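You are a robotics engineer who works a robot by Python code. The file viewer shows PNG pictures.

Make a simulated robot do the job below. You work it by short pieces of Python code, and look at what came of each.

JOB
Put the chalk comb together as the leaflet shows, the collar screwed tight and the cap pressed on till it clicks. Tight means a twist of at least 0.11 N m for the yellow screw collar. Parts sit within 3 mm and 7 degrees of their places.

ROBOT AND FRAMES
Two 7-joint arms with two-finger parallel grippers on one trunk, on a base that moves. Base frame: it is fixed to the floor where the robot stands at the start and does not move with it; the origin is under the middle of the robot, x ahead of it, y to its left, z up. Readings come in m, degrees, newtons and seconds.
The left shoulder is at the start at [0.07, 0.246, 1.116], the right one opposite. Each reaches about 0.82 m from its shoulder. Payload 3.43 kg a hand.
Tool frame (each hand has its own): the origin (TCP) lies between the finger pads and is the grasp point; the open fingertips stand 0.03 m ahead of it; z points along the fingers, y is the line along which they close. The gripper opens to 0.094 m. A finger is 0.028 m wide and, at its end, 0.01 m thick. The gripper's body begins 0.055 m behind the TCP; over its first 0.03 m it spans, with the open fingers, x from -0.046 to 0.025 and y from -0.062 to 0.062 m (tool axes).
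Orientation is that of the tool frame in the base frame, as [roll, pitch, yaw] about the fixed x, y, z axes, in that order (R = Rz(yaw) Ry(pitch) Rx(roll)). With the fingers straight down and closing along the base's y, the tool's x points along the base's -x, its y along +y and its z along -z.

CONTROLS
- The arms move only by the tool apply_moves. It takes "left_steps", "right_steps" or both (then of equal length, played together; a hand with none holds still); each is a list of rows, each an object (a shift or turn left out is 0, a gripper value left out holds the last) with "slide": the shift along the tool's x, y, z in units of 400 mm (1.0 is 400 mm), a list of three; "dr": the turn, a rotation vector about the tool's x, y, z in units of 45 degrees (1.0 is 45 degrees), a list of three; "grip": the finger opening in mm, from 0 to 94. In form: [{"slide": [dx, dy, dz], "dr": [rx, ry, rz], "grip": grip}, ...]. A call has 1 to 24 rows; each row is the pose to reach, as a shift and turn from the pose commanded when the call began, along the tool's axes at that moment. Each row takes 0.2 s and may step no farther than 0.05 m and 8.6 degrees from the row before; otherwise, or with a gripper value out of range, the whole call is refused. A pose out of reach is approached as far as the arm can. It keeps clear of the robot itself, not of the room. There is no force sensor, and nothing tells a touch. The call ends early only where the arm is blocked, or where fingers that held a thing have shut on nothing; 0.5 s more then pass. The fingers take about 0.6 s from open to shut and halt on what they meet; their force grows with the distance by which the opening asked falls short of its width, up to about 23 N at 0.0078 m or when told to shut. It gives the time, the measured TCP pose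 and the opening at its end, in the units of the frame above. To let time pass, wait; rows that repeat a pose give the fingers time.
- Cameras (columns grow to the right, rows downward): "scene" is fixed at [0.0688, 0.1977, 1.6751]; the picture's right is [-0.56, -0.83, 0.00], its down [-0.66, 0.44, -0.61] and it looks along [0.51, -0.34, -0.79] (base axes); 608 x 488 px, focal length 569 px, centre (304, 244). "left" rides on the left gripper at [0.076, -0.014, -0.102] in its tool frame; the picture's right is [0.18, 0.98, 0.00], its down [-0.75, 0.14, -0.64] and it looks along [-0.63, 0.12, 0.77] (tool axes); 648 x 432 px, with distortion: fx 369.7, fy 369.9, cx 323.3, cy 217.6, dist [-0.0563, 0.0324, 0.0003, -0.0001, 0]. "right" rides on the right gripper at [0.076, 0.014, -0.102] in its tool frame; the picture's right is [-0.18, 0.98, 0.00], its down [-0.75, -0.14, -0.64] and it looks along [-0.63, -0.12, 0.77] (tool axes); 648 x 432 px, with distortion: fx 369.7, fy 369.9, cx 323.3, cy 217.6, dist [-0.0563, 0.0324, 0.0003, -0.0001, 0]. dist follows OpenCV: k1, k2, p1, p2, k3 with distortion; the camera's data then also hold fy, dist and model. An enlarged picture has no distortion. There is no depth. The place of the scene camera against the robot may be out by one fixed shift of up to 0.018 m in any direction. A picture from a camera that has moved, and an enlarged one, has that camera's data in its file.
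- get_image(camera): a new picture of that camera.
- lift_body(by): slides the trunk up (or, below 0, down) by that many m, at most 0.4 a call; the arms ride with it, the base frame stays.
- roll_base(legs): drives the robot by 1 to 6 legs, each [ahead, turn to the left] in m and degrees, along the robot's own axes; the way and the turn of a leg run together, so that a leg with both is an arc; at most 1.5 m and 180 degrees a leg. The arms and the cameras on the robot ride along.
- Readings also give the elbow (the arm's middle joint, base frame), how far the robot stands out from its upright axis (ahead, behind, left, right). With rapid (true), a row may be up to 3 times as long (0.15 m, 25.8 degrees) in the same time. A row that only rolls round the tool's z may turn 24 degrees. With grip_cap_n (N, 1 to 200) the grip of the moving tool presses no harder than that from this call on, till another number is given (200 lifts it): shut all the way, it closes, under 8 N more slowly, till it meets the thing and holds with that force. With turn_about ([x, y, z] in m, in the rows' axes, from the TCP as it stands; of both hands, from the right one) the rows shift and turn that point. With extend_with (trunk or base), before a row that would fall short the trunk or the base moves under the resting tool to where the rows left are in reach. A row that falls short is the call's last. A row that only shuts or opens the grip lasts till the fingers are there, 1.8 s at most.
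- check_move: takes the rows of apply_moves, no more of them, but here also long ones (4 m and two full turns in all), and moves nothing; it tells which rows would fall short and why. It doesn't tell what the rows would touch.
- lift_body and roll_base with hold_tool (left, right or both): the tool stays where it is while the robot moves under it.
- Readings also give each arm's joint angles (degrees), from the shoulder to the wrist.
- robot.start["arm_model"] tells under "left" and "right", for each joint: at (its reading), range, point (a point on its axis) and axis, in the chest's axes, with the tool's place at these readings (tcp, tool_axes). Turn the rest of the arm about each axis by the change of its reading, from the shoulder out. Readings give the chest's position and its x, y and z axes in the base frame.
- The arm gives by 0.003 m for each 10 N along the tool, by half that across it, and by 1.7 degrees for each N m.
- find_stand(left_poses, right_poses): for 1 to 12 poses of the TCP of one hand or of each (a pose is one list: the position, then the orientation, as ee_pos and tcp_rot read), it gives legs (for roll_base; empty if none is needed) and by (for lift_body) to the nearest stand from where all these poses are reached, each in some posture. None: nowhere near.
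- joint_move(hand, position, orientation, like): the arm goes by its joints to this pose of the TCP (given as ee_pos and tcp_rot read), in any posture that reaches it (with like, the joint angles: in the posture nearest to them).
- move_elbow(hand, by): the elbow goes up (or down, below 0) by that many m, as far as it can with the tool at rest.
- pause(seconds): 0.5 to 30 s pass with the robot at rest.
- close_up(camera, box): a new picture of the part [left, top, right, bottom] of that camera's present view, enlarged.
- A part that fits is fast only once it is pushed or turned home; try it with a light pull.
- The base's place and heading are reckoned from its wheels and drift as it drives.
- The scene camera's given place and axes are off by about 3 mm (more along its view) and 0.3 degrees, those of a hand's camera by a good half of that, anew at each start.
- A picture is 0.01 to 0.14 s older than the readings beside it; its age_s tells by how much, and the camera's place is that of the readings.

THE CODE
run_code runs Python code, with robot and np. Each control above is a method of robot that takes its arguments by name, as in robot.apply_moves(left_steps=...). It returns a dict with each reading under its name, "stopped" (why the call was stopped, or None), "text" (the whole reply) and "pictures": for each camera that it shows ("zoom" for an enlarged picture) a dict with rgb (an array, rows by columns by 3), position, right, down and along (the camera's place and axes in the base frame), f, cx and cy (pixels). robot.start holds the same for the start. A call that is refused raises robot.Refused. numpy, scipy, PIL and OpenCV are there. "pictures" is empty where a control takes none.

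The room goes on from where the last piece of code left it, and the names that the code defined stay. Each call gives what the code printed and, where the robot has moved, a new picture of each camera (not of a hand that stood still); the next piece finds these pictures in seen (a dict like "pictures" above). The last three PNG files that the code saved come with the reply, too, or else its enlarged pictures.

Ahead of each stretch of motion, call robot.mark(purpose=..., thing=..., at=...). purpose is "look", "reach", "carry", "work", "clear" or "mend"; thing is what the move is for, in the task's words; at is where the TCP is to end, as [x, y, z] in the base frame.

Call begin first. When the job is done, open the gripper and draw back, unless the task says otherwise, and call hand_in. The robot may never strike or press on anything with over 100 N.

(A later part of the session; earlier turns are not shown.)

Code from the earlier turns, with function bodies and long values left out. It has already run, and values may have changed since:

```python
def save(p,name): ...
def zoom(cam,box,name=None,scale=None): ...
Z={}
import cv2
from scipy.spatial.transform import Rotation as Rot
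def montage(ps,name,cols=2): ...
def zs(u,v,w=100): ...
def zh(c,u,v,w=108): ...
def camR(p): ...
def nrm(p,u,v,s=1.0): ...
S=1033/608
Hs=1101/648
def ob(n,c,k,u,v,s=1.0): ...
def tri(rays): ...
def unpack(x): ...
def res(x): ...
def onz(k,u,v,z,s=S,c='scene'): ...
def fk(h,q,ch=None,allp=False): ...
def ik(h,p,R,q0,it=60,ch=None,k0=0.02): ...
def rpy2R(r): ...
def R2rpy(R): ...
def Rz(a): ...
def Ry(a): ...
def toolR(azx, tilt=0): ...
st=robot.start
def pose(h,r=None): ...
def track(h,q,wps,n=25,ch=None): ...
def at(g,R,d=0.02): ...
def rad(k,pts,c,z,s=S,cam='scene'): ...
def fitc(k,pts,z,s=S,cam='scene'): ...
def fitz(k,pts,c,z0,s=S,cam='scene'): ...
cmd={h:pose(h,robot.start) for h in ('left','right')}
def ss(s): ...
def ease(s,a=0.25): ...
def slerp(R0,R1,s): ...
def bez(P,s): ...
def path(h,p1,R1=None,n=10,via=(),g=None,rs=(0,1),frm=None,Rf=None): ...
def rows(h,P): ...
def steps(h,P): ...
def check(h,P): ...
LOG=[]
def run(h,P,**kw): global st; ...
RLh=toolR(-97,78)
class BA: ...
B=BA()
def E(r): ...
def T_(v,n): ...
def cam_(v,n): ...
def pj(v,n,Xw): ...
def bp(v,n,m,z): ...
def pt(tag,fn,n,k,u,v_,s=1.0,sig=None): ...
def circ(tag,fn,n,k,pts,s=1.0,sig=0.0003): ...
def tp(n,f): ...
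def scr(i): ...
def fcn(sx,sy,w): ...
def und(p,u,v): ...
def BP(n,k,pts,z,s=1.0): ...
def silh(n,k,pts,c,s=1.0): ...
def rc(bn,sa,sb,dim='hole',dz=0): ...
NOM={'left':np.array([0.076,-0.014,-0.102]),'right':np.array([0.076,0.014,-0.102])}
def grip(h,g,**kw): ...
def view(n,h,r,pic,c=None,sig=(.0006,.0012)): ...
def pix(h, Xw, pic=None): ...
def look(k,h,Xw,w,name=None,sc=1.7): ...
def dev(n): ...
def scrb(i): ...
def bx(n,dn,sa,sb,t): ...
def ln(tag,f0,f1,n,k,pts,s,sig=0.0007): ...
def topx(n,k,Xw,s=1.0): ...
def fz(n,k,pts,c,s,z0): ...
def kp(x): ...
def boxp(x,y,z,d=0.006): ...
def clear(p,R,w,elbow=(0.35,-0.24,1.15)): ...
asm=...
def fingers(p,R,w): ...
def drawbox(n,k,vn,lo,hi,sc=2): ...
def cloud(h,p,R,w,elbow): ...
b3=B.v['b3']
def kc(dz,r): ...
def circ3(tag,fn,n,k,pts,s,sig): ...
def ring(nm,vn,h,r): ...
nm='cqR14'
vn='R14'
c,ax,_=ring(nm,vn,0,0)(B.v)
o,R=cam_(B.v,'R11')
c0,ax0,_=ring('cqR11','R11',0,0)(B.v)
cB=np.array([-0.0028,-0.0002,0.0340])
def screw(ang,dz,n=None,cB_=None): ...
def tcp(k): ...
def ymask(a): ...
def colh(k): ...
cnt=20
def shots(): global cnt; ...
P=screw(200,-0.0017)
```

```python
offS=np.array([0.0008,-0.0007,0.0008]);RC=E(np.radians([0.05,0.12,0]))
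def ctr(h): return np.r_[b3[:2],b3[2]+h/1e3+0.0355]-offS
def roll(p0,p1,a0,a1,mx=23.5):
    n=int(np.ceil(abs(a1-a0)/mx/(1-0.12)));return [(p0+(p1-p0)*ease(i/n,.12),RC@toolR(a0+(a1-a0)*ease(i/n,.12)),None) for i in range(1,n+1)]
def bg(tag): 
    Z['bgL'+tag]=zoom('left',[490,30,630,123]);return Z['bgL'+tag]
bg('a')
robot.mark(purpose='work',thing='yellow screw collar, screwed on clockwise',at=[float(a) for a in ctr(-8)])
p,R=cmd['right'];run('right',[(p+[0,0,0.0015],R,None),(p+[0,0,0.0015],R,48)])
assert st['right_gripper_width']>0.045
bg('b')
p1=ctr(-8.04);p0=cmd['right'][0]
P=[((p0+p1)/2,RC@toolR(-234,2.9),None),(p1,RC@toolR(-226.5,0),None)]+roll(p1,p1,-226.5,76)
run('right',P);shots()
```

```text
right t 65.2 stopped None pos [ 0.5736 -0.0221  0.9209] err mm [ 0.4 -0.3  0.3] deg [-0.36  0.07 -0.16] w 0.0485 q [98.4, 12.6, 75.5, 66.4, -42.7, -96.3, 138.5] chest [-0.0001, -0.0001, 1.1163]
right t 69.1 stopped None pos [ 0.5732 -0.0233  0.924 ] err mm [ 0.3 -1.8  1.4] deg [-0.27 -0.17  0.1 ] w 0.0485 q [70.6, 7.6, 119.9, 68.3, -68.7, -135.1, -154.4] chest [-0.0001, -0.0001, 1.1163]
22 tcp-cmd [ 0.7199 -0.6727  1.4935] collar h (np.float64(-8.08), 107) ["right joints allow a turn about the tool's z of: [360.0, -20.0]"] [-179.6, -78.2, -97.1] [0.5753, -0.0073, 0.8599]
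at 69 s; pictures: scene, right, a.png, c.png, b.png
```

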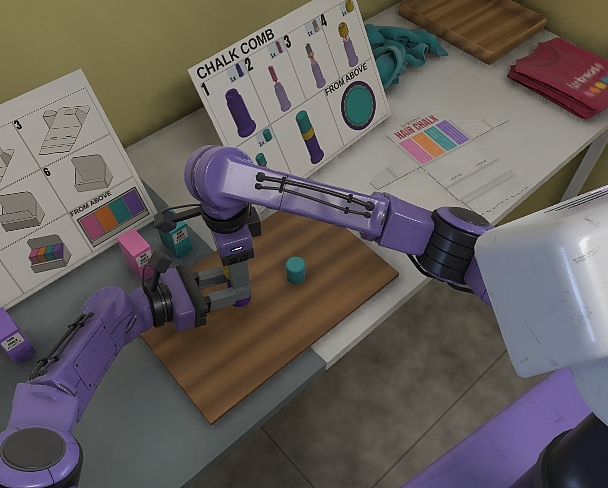

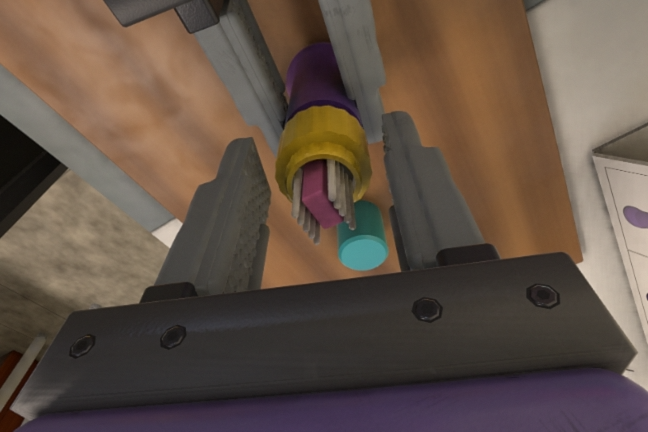

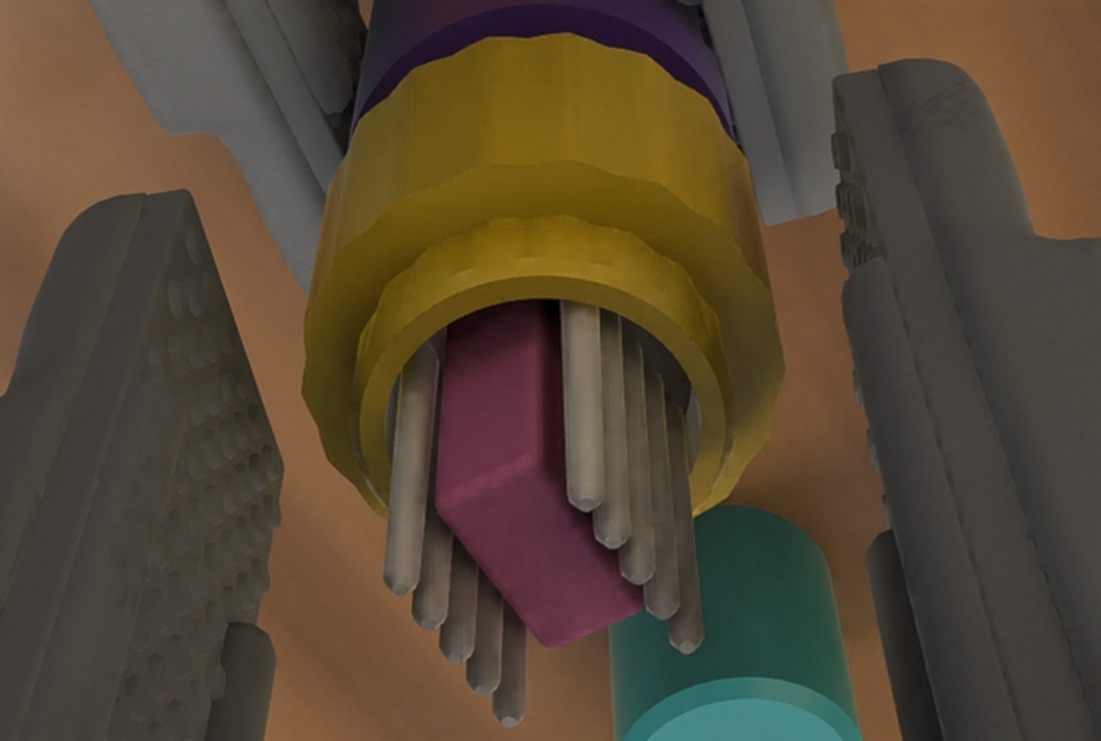

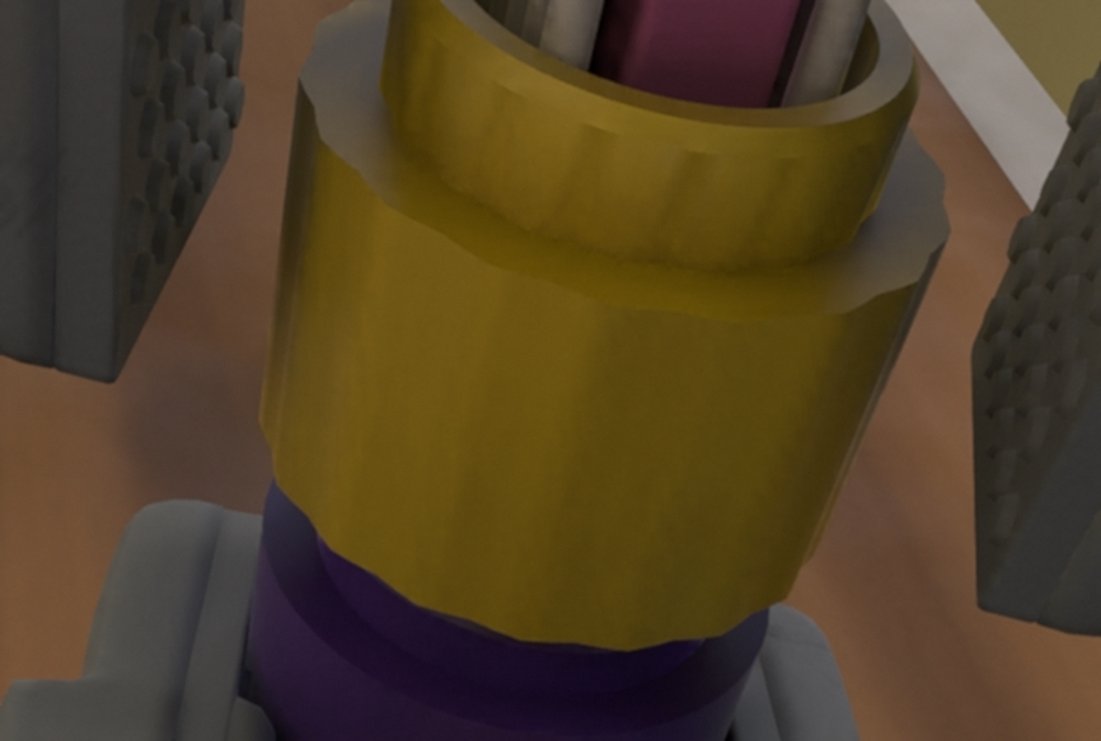

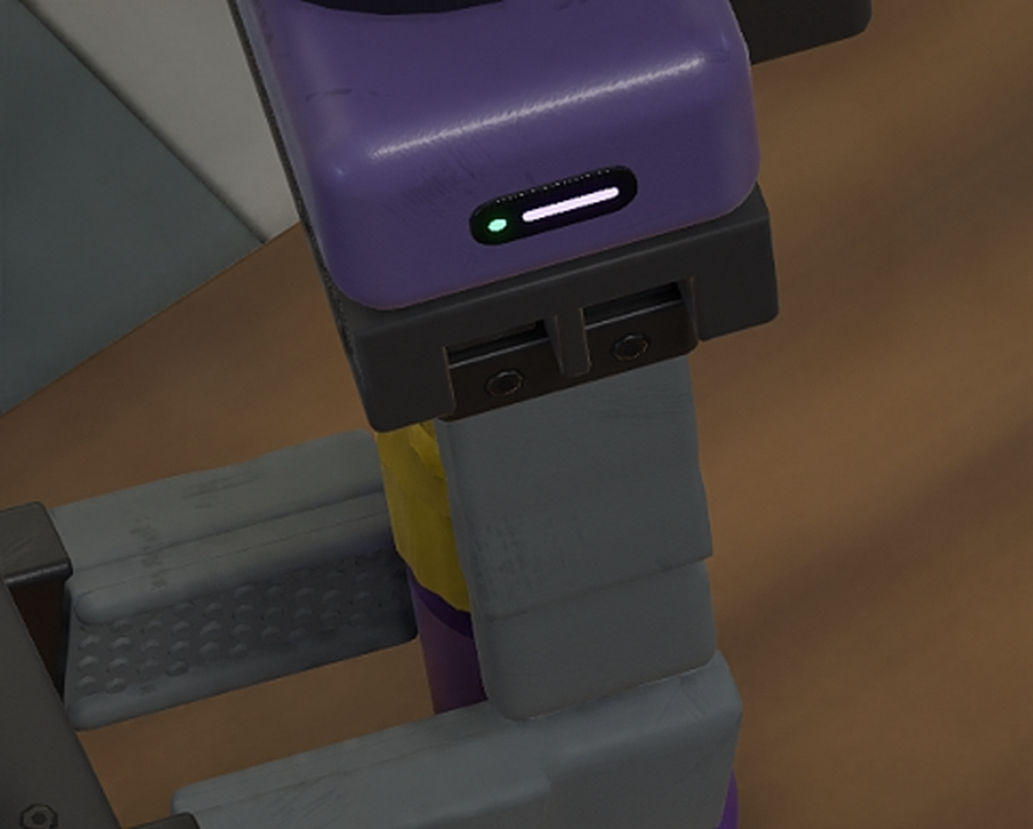

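```python
nm='cqR22';vn='R22';k='R_22';view(vn,'right',st,Z[k]);B.add(nm,[0,0,.036,0,0],[.003,.003,.003,.004,.004])
circ3(nm,ring(nm,vn,.0278,.0113),vn,k,[(385,428),(701,432),(545,298)],Hs,.0001)
circ3(nm,ring(nm,vn,0,.0183),vn,k,[(490,36),(568,32),(642,53),(418,66),(705,97)],Hs,.0001)
circ3(nm,ring(nm,vn,.021,.0183),vn,k,[(480,165),(572,160),(658,184),(301,391),(786,365)],Hs,.0001)
B.solve([nm],[nm]);print(B.v[nm][:3]*1e3)
def shift(a,b):
    f=lambda p:cv2.cvtColor(p['rgb'],cv2.COLOR_RGB2GRAY).astype(np.float32)
    A,B_=f(Z[a]),f(Z[b]);s,_=cv2.phaseCorrelate(A,B_,cv2.createHanningWindow(A.shape[::-1],cv2.CV_32F));return np.degrees(np.array(s)/Z[a]['f'])
print(shift('bgLb','bgLa'))
assert np.linalg.norm(B.v[nm][:2])<0.0008
grip('right',0,grip_cap_n=10)
Z['g2']=zoom('right',[215,100,435,247])
p0=cmd['right'][0]
run('right',roll(p0,p0-[0,0,0.00275+0.0005],76,-254,mx=17));shots();bg('c');print(shift('bgLb','bgLc'))
```

```text
cost 3.5 n 18 worst [(1.5, 'cqR22:R22'), (1.1, 'cqR22:R22'), (0.9, 'cqR22:R22')]
[ 0.0263  0.3598 37.1139]
[ 0.0966 -0.2058]
right t 70.2 stopped None pos [ 0.5735 -0.0217  0.9231] err mm [ 0.6 -0.2  0.5] deg [-0.29 -0.27  0.1 ] w 0.0358 q [70.7, 7.6, 119.8, 68.1, -68.8, -134.9, -154.6] chest [-0.0002, -0.0002, 1.1164]
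right t 75.3 stopped None pos [ 0.5734 -0.0219  0.9202] err mm [ 0.5 -0.4  0.9] deg [ 0.07 -0.19 -0.2 ] w 0.0358 q [102.3, 10.5, 69.8, 68.2, -43.7, -93.8, 155.9] chest [-0.0003, -0.0003, 1.1168]
23 tcp-cmd [ 0.8224 -1.0334  1.3943] collar h (np.float64(-10.8), 114) ["right joints allow a turn about the tool's z of: [50.0, -350.0]"] [-179.4, -78.1, -97.4] [0.575, -0.0067, 0.8591]
[-0.0701  0.0192]
at 75 s; pictures: scene, right, a.png, c.png, b.png
```

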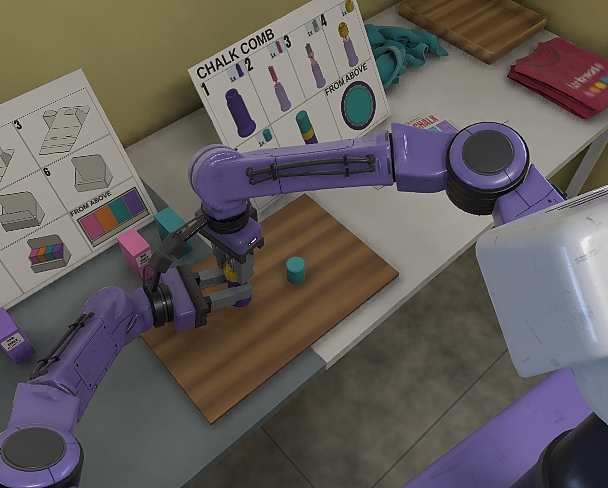

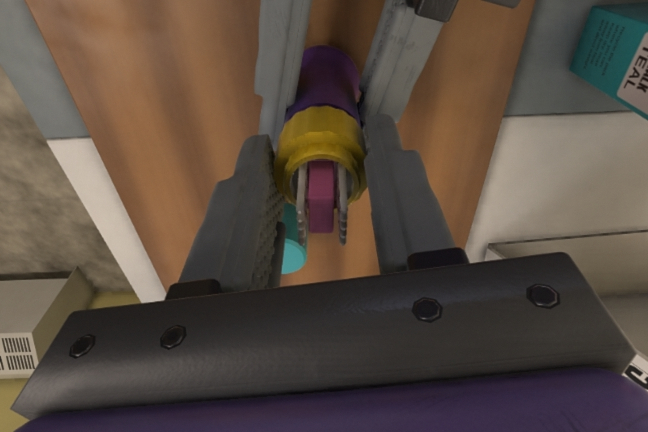

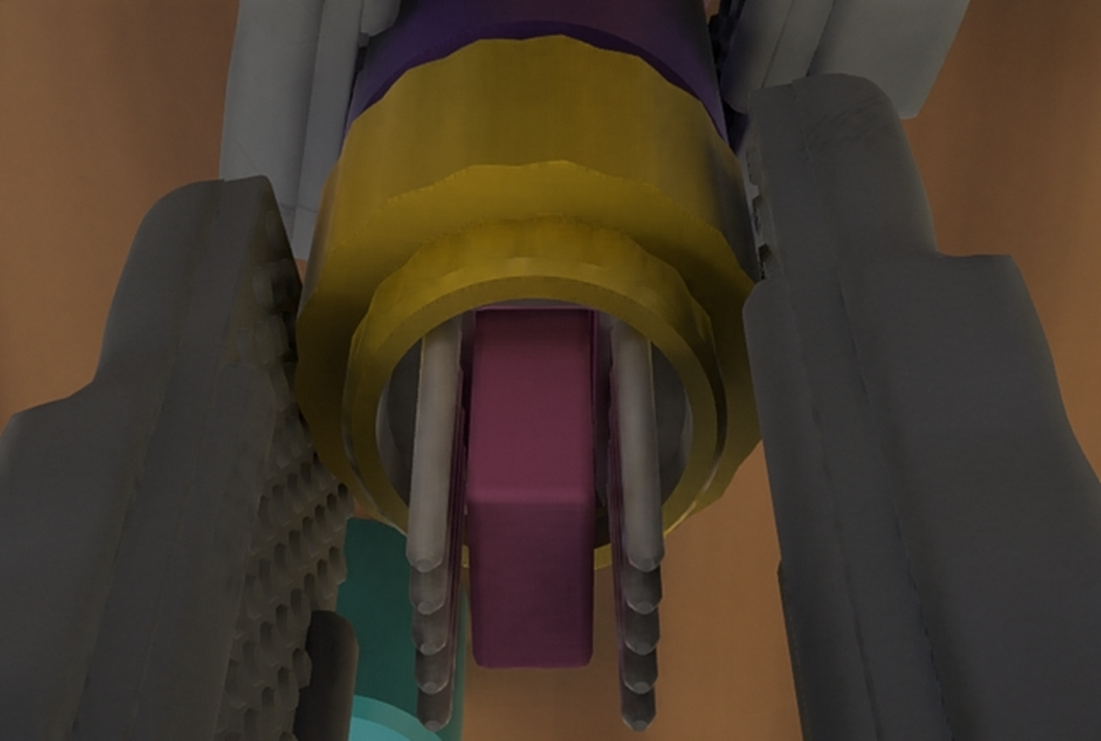

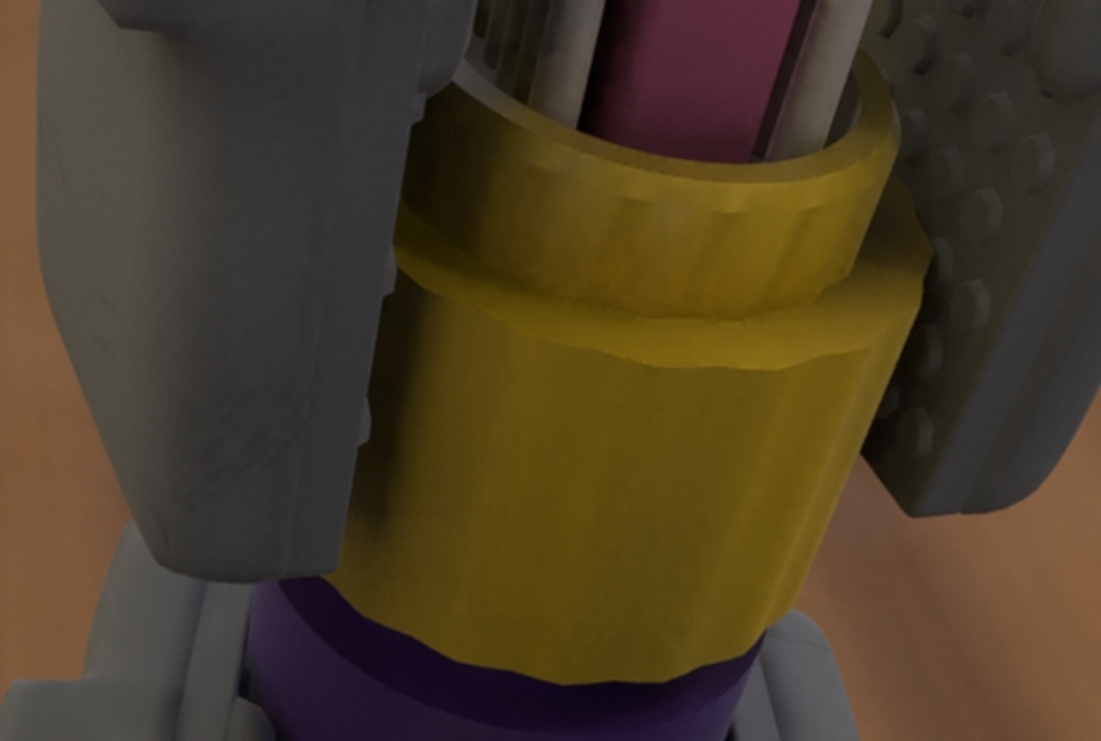

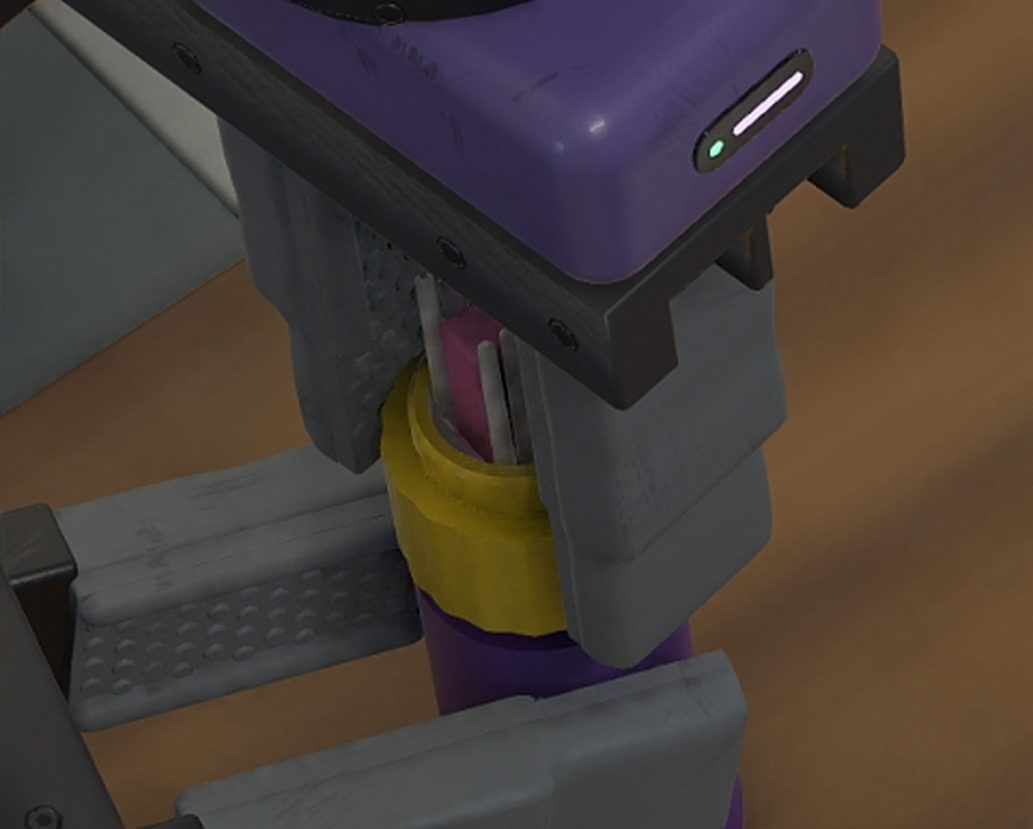

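```python
def rewind(a0,a1,dz=0.0):
    grip('right',48);assert st['right_gripper_width']>0.045
    p0=cmd['right'][0];run('right',roll(p0,p0+[0,0,dz],a0,a1));assert not st['stopped']
    grip('right',0);assert 0.033<st['right_gripper_width']<0.038
rewind(-254,76,0.0003)
p0=cmd['right'][0]
run('right',roll(p0,p0-[0,0,0.00275+0.0003],76,-254,mx=17));shots();bg('d');print(shift('bgLb','bgLd'))
```

```text
right t 75.9 stopped None pos [ 0.5731 -0.0228  0.9195] err mm [ 0.2 -1.3  0.2] deg [ 0.07 -0.19 -0.3 ] w 0.0476 q [102.2, 10.3, 69.8, 68.0, -43.7, -93.6, 156.0] chest [-0.0002, -0.0002, 1.1167]
right t 79.6 stopped None pos [ 0.5729 -0.0226  0.92  ] err mm [ 0.  -1.1  0.4] deg [-0.27 -0.17 -0.1 ] w 0.0476 q [69.8, 7.4, 120.6, 68.2, -69.7, -135.3, -154.5] chest [-0.0001, -0.0001, 1.1164]
right t 80.7 stopped None pos [ 0.573  -0.0227  0.9202] err mm [ 0.1 -1.2  0.6] deg [-0.2  -0.29  0.  ] w 0.0356 q [69.9, 7.5, 120.5, 68.3, -69.7, -135.2, -154.6] chest [-0.0001, -0.0002, 1.1164]
right t 85.7 stopped None pos [ 0.5727 -0.0224  0.9179] err mm [-0.2 -0.9  1.3] deg [-0.12 -0.24  0.1 ] w 0.0355 q [101.1, 10.8, 71.3, 68.3, -45.2, -94.5, 156.6] chest [-0.0001, -0.0003, 1.1165]
24 tcp-cmd [ 0.9226 -0.8847  1.0769] collar h (np.float64(-13.6), 101) ["right joints allow a turn about the tool's z of: [50.0, -350.0]"] [-179.4, -78.0, -97.4] [0.575, -0.0069, 0.8585]
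[-0.0635  0.0093]
at 86 s; pictures: scene, right, a.png, c.png, b.png
```

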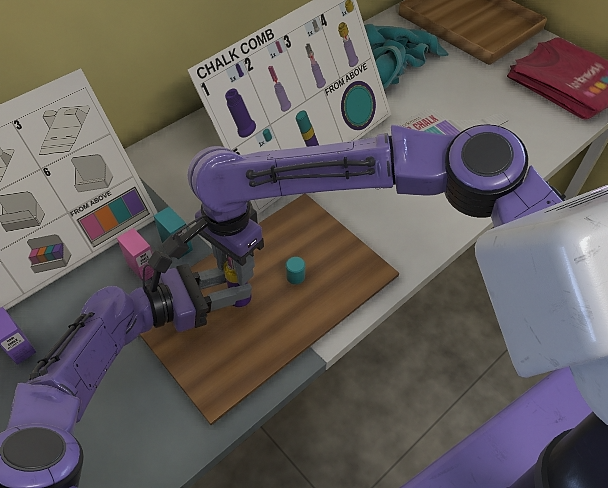

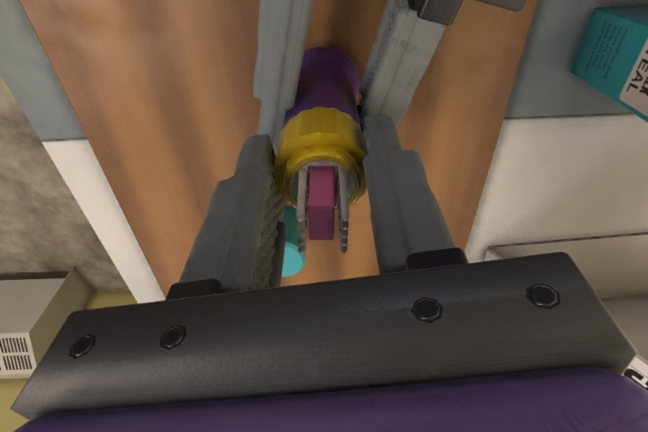

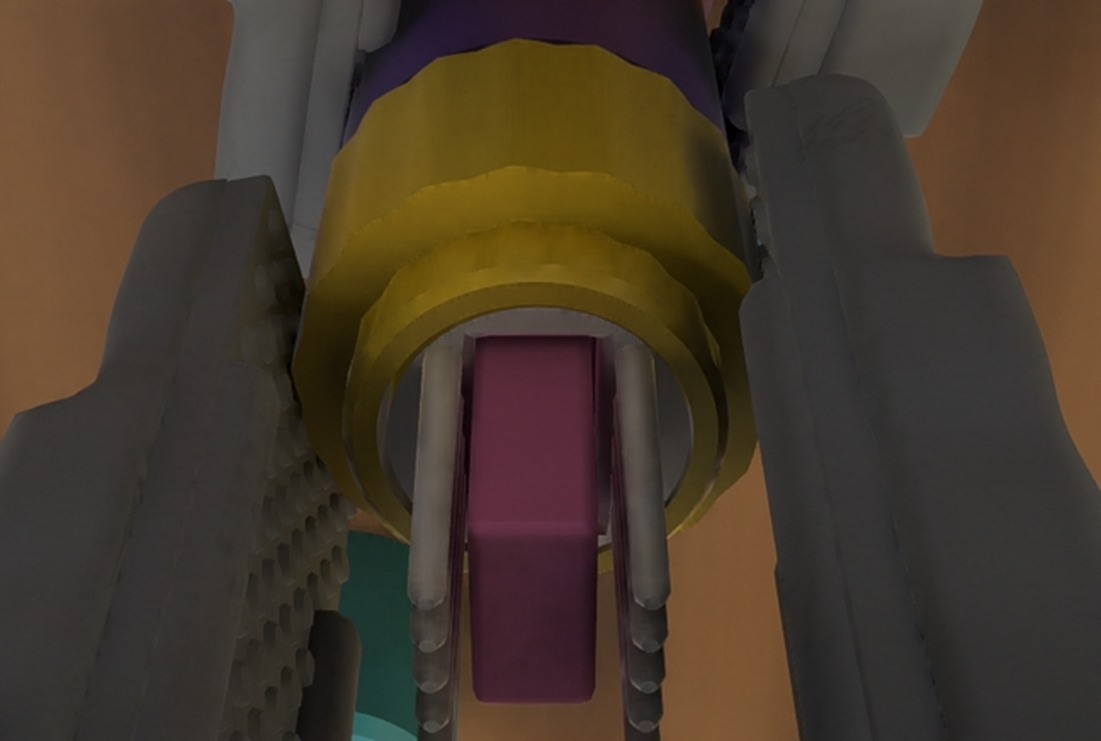

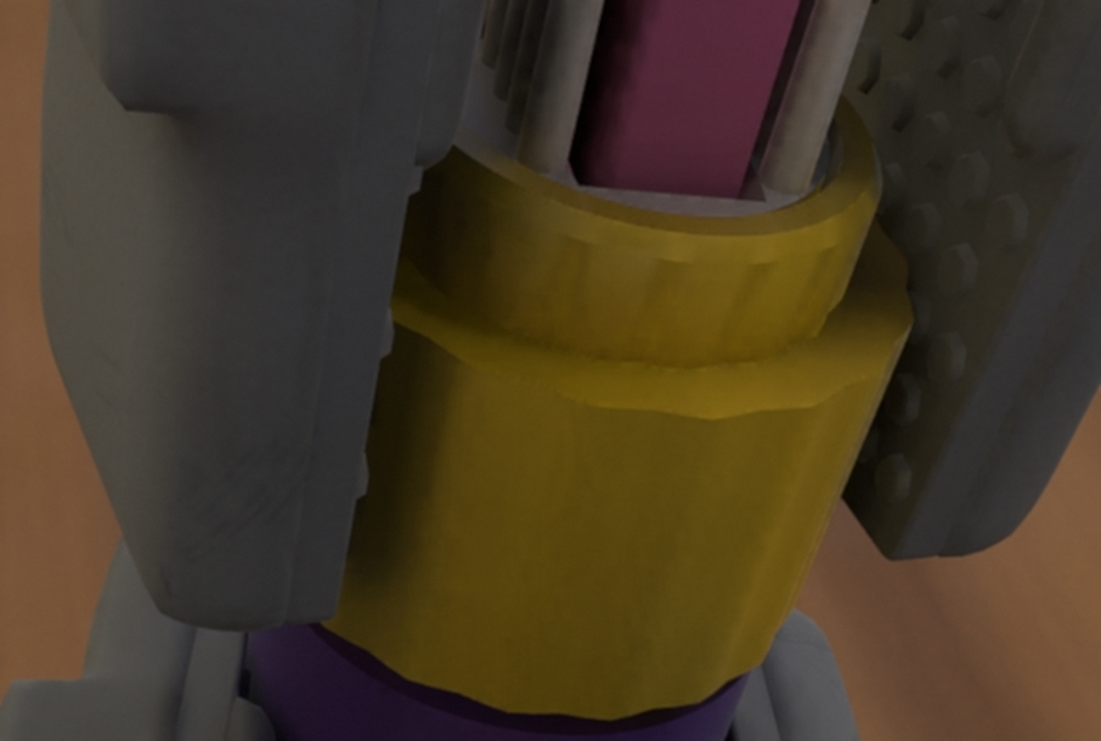

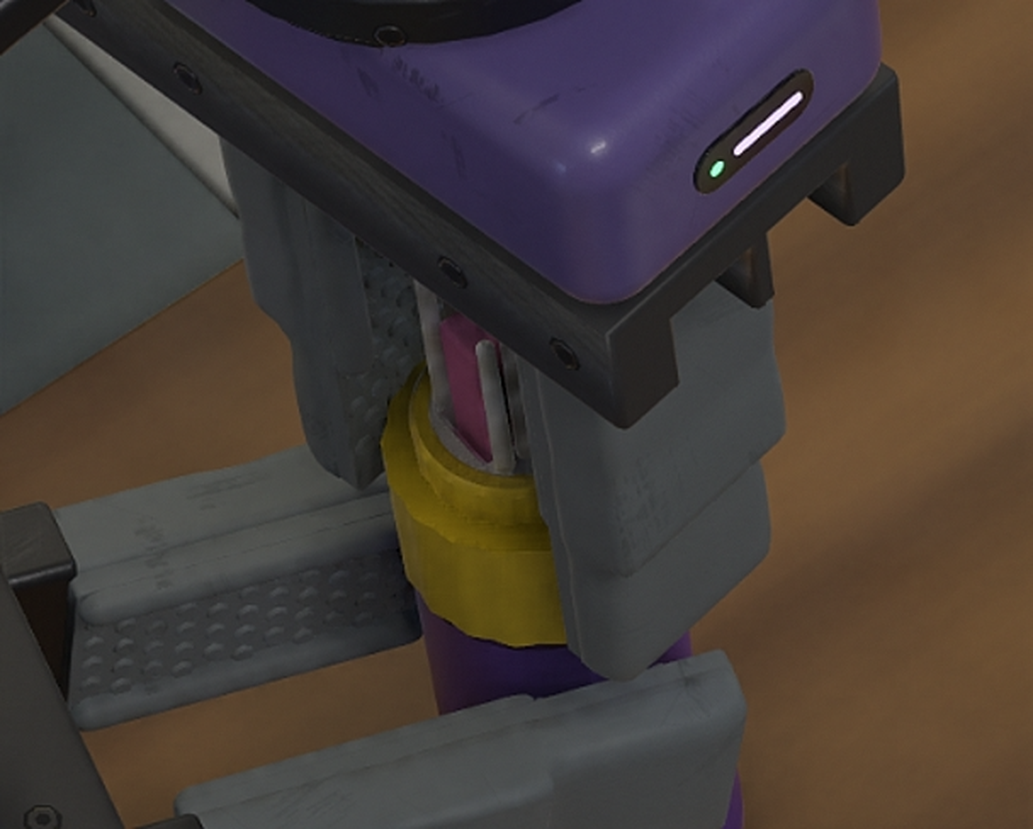

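```python
rewind(-254,20,0.0002)
Z['g4']=zoom('right',[215,100,435,247]);bg('e')
p0=cmd['right'][0]
run('right',roll(p0,p0-[0,0,0.0012+0.0002],20,-130,mx=13));shots();bg('f');print(shift('bgLb','bgLe'),shift('bgLb','bgLf'))
montage([Z['g4'],Z['R_%d'%cnt]],'a.png')
```

```text
right t 86.3 stopped None pos [ 0.5723 -0.0225  0.918 ] err mm [-0.6 -1.   1.4] deg [-0.09 -0.34  0.  ] w 0.0482 q [101.1, 10.9, 71.3, 68.5, -45.3, -94.4, 156.7] chest [-0.0003, -0.0003, 1.1165]
right t 89.6 stopped None pos [ 0.5732 -0.022   0.9179] err mm [ 0.3 -0.5  1.1] deg [-0.33 -0.22  0.3 ] w 0.0482 q [74.4, 9.6, 112.6, 67.8, -66.8, -127.6, -102.1] chest [-0.0001, -0.0002, 1.1168]
right t 90.7 stopped None pos [ 0.5735 -0.0214  0.9177] err mm [0.6 0.1 0.9] deg [-0.24 -0.19 -0.2 ] w 0.0356 q [74.5, 9.7, 112.5, 68.0, -66.7, -127.5, -101.6] chest [-0.0001, -0.0001, 1.1168]
right t 93.9 stopped None pos [ 0.573  -0.0221  0.9163] err mm [ 0.1 -0.6  0.9] deg [-0.33 -0.15  0.3 ] w 0.0354 q [86.8, 12.5, 92.4, 68.0, -57.8, -110.5, 40.9] chest [0.0001, 0.0002, 1.12]
25 tcp-cmd [ 0.982  -0.4081  1.015 ] collar h (np.float64(-14.59), 117) ["right joints allow a turn about the tool's z of: [170.0, -230.0]"] [-179.3, -78.3, -97.7] [0.5749, -0.0066, 0.8596]
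[0.0615 0.0144] [-0.3819 -0.1215]
a.png 648 436
at 94 s; pictures: scene, right, c.png, b.png, a.png
```

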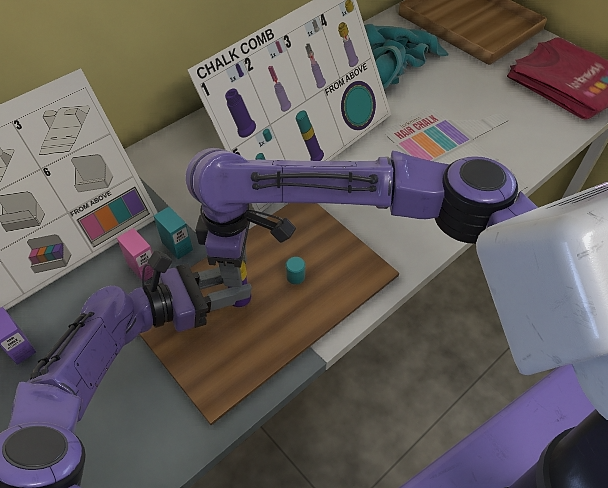

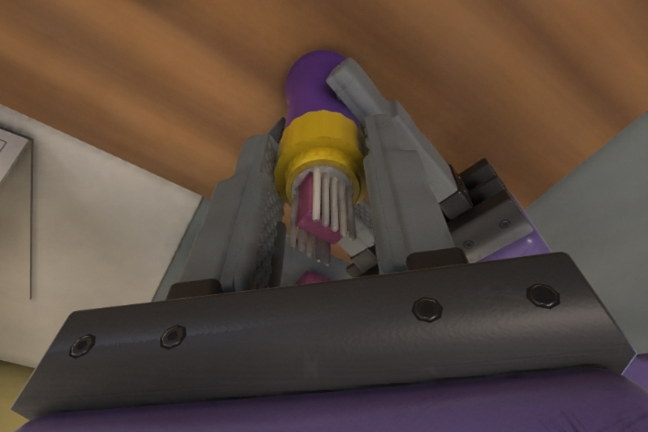

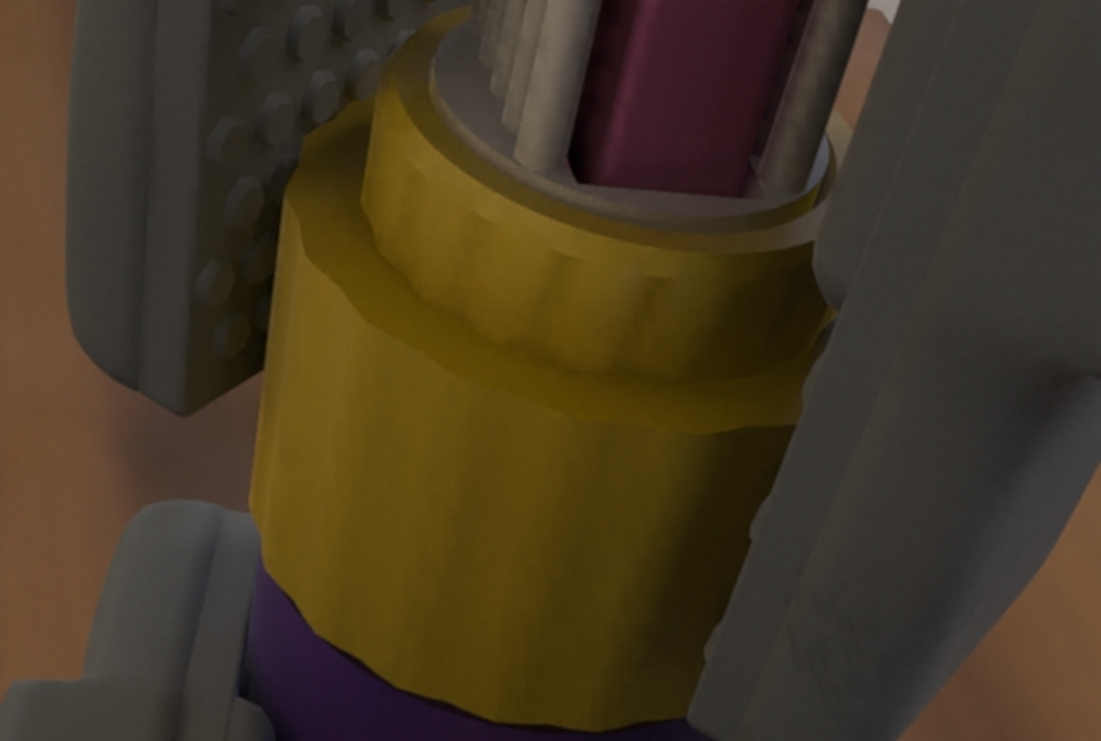

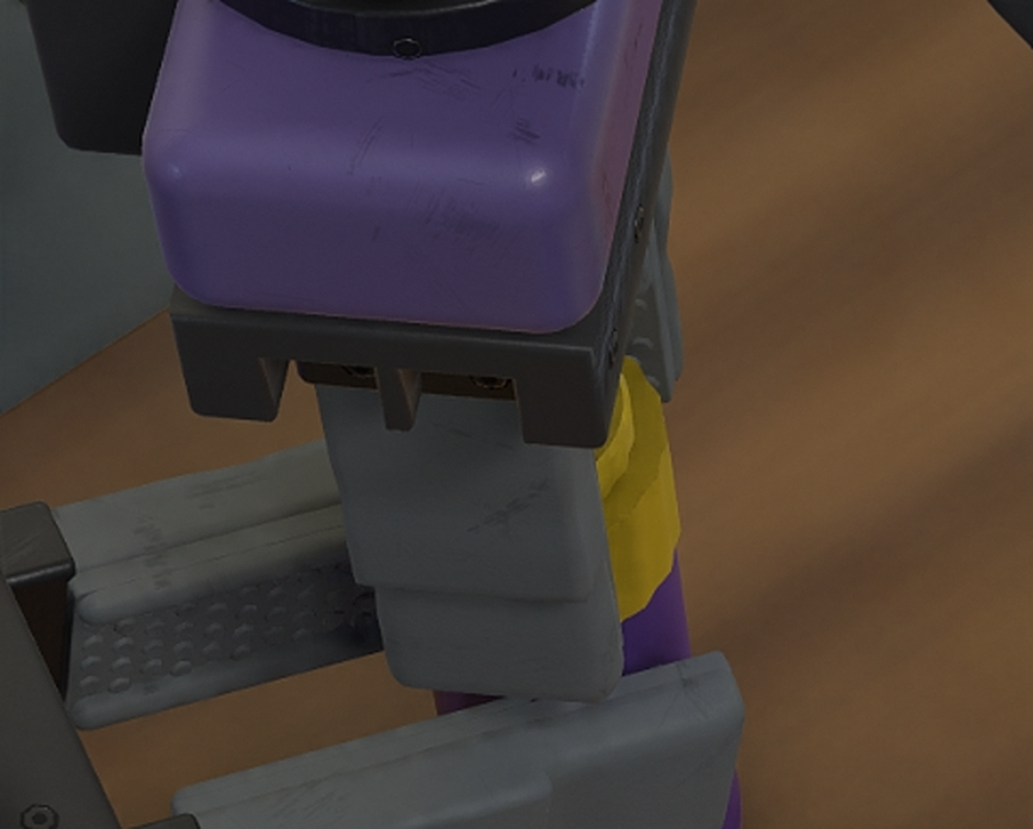

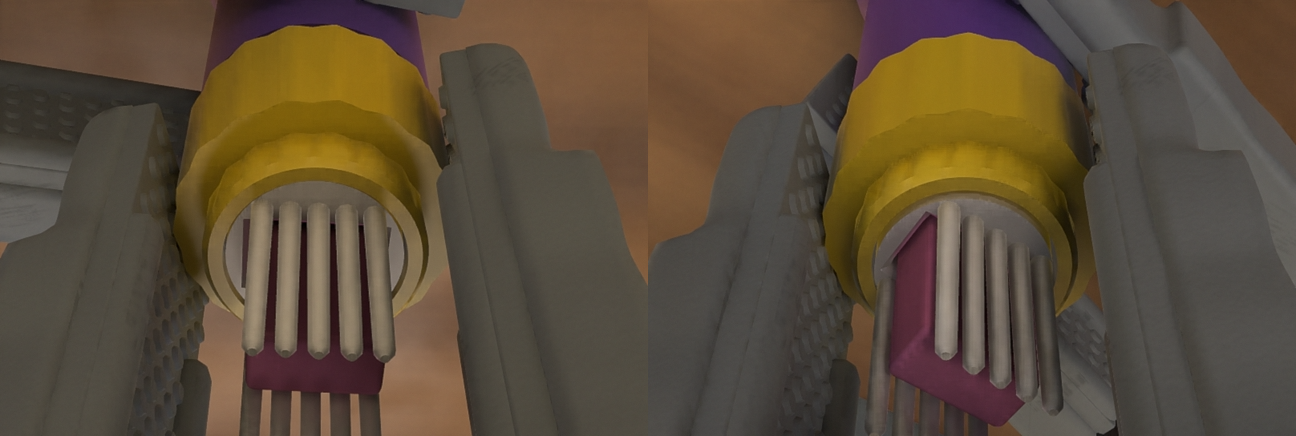

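```python
o,R=cam_(B.v,'L7');p=Z['bgLb'];m=nrm(p,324,218);d0=R@np.r_[m,1]
for t in 'acdef':
    s=np.radians(shift('bgLb','bgL'+t));d1=R@np.r_[m+s,1]
    az=lambda d:np.degrees(np.arctan2(d[1],d[0]));el=lambda d:np.degrees(np.arcsin(d[2]/np.linalg.norm(d)))
    print(t,'yaw of left hand',round(az(d0)-az(d1),3),'el',round(el(d0)-el(d1),3),'Nm',round((az(d1)-az(d0))/1.7,3))
print(az(d0),el(d0))
for h,c,r in LOG[-14:]: print(r['time'],r['left_tcp_rot'],r['left_joint angles'],Rot.from_matrix(rpy2R(r['left_tcp_rot'])@RLh.T).as_rotvec(degrees=True).round(2))
```

```text
a yaw of left hand -0.039 el -0.152 Nm 0.023
c yaw of left hand -0.036 el 0.033 Nm 0.021
d yaw of left hand -0.037 el 0.025 Nm 0.022
e yaw of left hand 0.047 el -0.01 Nm -0.028
f yaw of left hand -0.308 el 0.042 Nm 0.181
-133.48012205586124 -19.73340190961712
59.2 [-178.7, -78.0, -98.1] [84.3, 19.6, 56.4, 58.1, 40.1, -69.9, 78.0] [-0.04 -0.27  0.17]
64.5 [-179.2, -77.9, -97.7] [84.4, 19.6, 56.4, 58.2, 40.1, -69.9, 78.1] [ 0.08 -0.18  0.08]
65.2 [-179.7, -78.1, -97.1] [84.4, 19.7, 56.4, 58.2, 40.2, -69.9, 78.1] [-0.11 -0.05  0.19]
69.1 [-179.6, -78.2, -97.1] [84.2, 19.8, 56.8, 58.2, 39.8, -69.9, 78.3] [-0.21 -0.06  0.29]
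70.2 [-179.4, -78.0, -97.3] [84.1, 19.8, 56.8, 58.1, 39.8, -69.9, 78.2] [-0.02 -0.12  0.29]
75.3 [-179.4, -78.1, -97.4] [84.1, 19.7, 56.8, 58.1, 39.8, -70.0, 78.2] [-0.11 -0.11  0.19]
75.9 [-179.6, -78.0, -97.0] [84.1, 19.7, 56.8, 58.1, 39.8, -69.9, 78.2] [-0.01 -0.08  0.39]
79.6 [-179.5, -78.0, -97.1] [84.2, 19.8, 56.8, 58.1, 39.8, -69.9, 78.3] [-0.01 -0.1   0.39]
80.7 [-179.0, -78.1, -97.6] [84.2, 19.8, 56.8, 58.2, 39.8, -69.9, 78.2] [-0.13 -0.19  0.38]
85.7 [-179.4, -78.0, -97.4] [84.1, 19.8, 56.8, 58.2, 39.8, -69.9, 78.2] [-0.02 -0.12  0.19]
86.3 [-179.6, -78.1, -97.0] [84.1, 19.7, 56.8, 58.1, 39.8, -69.9, 78.3] [-0.11 -0.07  0.39]
89.6 [-179.5, -78.0, -97.2] [84.1, 19.7, 56.8, 58.0, 39.8, -69.9, 78.2] [-0.01 -0.1   0.29]
90.7 [-179.5, -78.0, -97.2] [84.1, 19.7, 56.8, 58.1, 39.8, -69.9, 78.2] [-0.01 -0.1   0.29]
93.9 [-179.3, -78.3, -97.7] [83.6, 19.3, 56.9, 57.1, 39.9, -70.8, 78.4] [-0.32 -0.1  -0.01]
at 94 s; pictures: none, as the robot has not moved
```

```python
p0=cmd['right'][0]
run('right',[(p0,RC@toolR(-130-a),0) for a in (0.5,2,5,9,13,17,20)],grip_cap_n=15);shots();bg('g')
def twist(a,b):
    s=np.radians(shift('bgL'+a,'bgL'+b));d1=cam_(B.v,'L7')[1]@np.r_[m_bg+s,1];return round((az(d1)-az(d_bg))/1.7,3)
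m_bg,d_bg=m,d0;print('Nm',twist('b','g'))
montage([Z['R_%d'%(cnt-1)],Z['R_%d'%cnt],Z['L%d'%(cnt-1)],Z['L%d'%cnt]],'a.png')
```

```text
right t 95.7 stopped None pos [ 0.5739 -0.0221  0.9159] err mm [ 1.  -0.6  0.5] deg [-0.32 -0.05  0.4 ] w 0.0352 q [89.5, 12.3, 88.8, 67.5, -55.4, -108.0, 59.3] chest [-0.0011, -0.0002, 1.1174]
26 tcp-cmd [ 0.854  -0.2251  1.015 ] collar h (np.float64(-14.61), 75) ["right joints allow a turn about the tool's z of: [150.0, -250.0]"] [-179.7, -78.2, -97.5] [0.575, -0.0074, 0.8598]
Nm 0.211
a.png 648 436
at 96 s; pictures: scene, right, c.png, b.png, a.png
```

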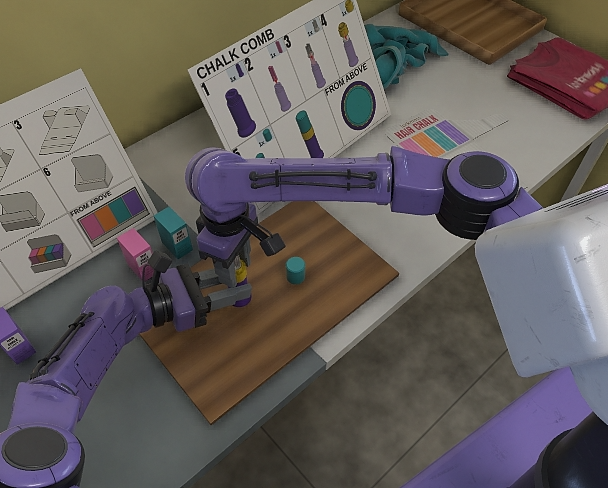

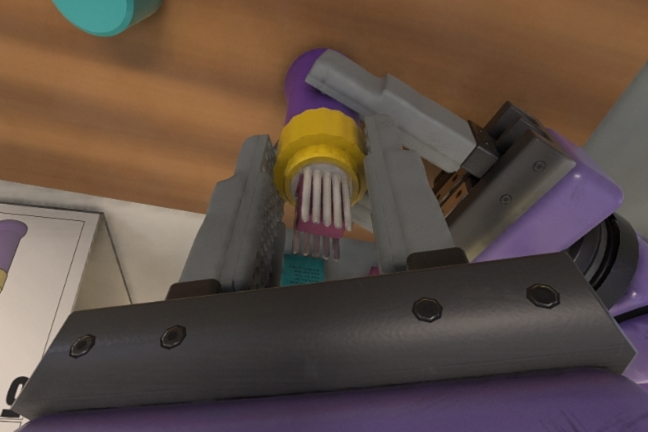

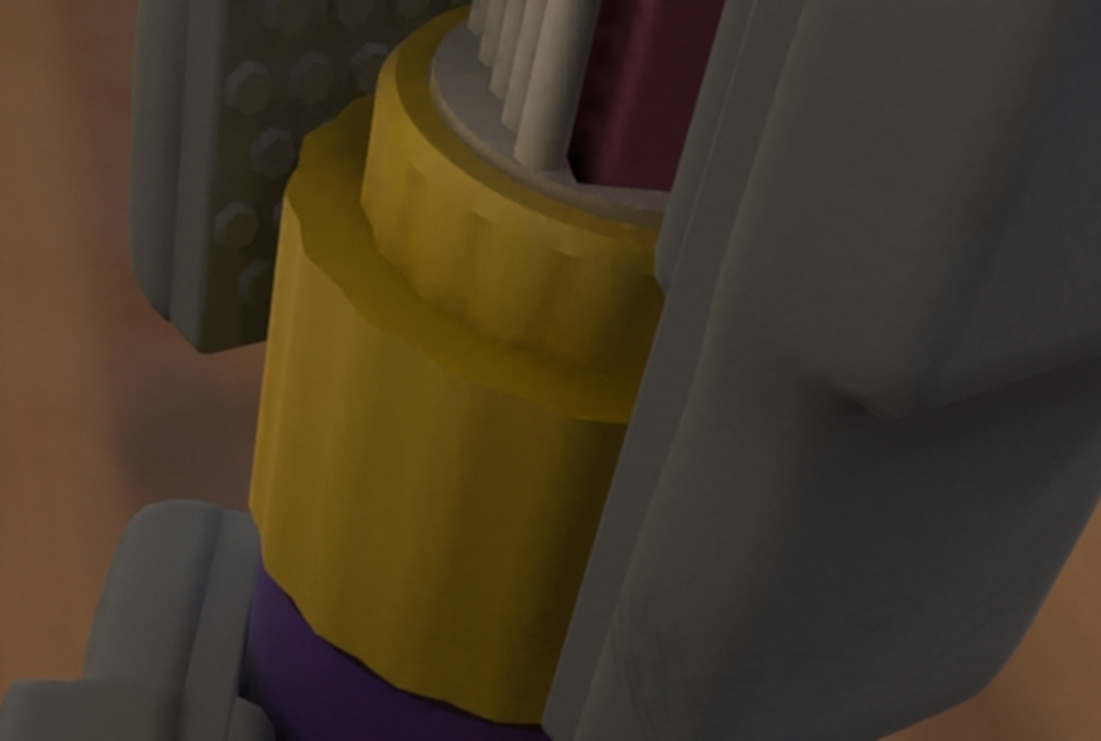

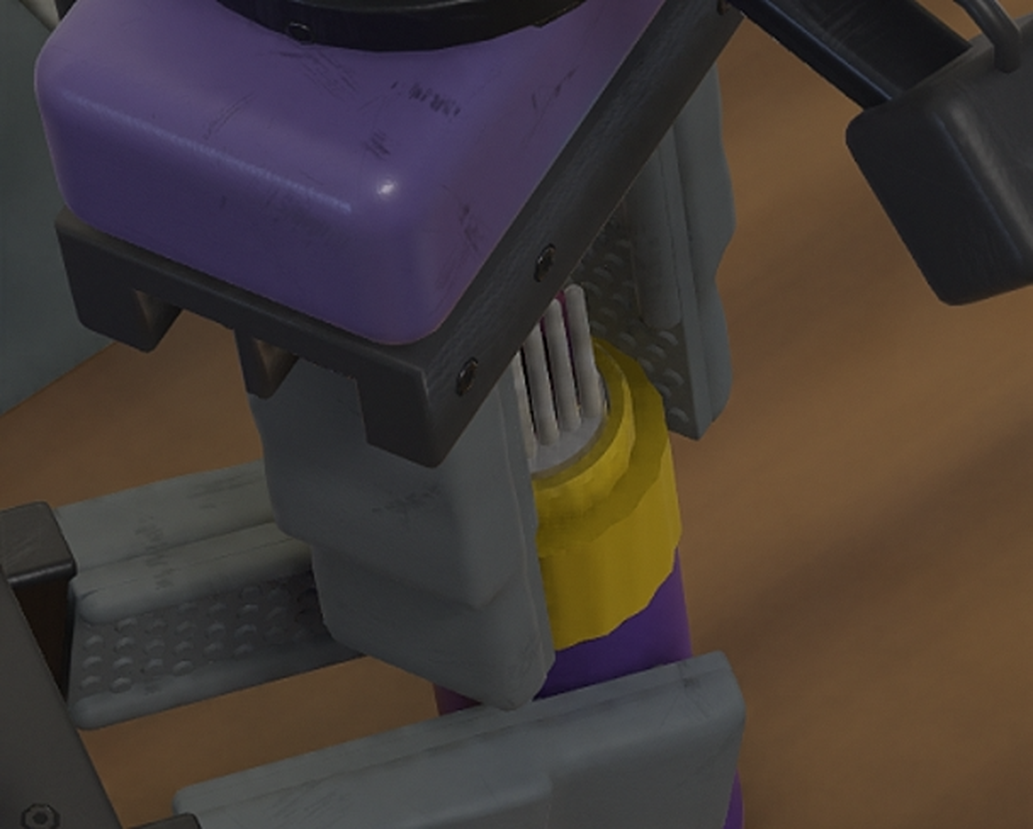

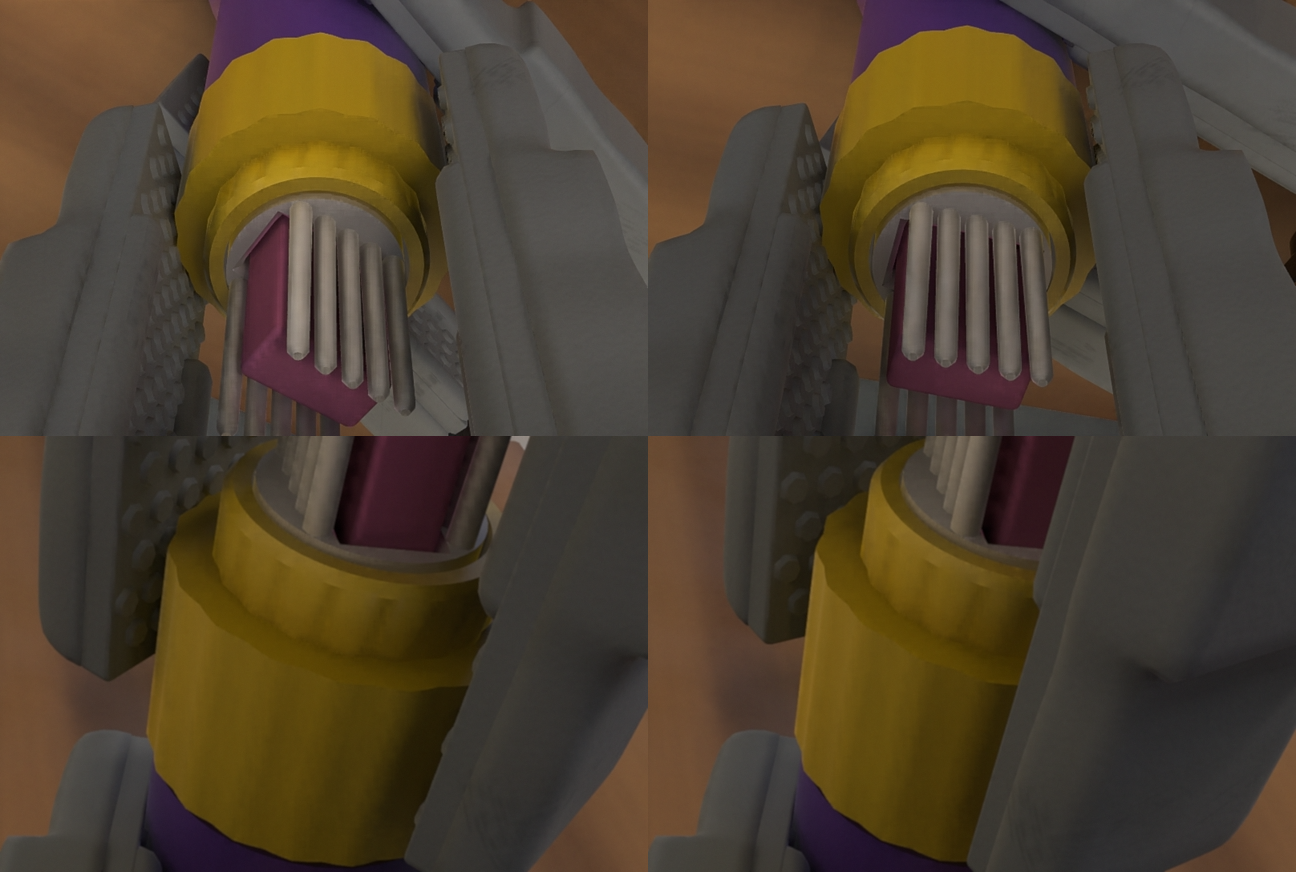

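```python
look('scap','scene',B.v['capc'][:3],60,'b.png')
capc=B.v['capc'];print(capc,topx('scene','scap',capc[:3],S))
Rq=RC@toolR(-150);offR=np.array([0.0007,-0.0009,0.0007])
pq=np.r_[capc[:2],0.810+0.012+0.03]-offR;preq=pq+[0,0,0.038];pn=cmd['right'][0]
PR=path('right',preq,Rq,n=17,via=[pn+[0,0,0.09],pn+[0,0,0.11],preq+[0,0,0.14],preq+[0,0,0.05]]);check('right',PR)
print([(round(asm.query(fingers(p,R,.054))[0].min(),3),clear(p,R,.054)[0][0]) for p,R,g in PR])
```

```text
[ 0.5551 -0.1279  0.8492  0.015 ] [525.9836 428.3344]
max step (np.float64(0.022839147608862444), np.float64(0.0))
every row is in reach
[(np.float64(0.015), 0.009), (np.float64(0.015), 0.021), (np.float64(0.015), 0.031), (np.float64(0.015), 0.048), (np.float64(0.023), 0.057), (np.float64(0.032), 0.066), (np.float64(0.038), 0.079), (np.float64(0.039), 0.093), (np.float64(0.037), 0.1), (np.float64(0.037), 0.092), (np.float64(0.042), 0.081), (np.float64(0.05), 0.067), (np.float64(0.056), 0.055), (np.float64(0.058), 0.048), (np.float64(0.058), 0.046), (np.float64(0.058), 0.046), (np.float64(0.058), 0.046)]
at 96 s; pictures: scene, b.png
```

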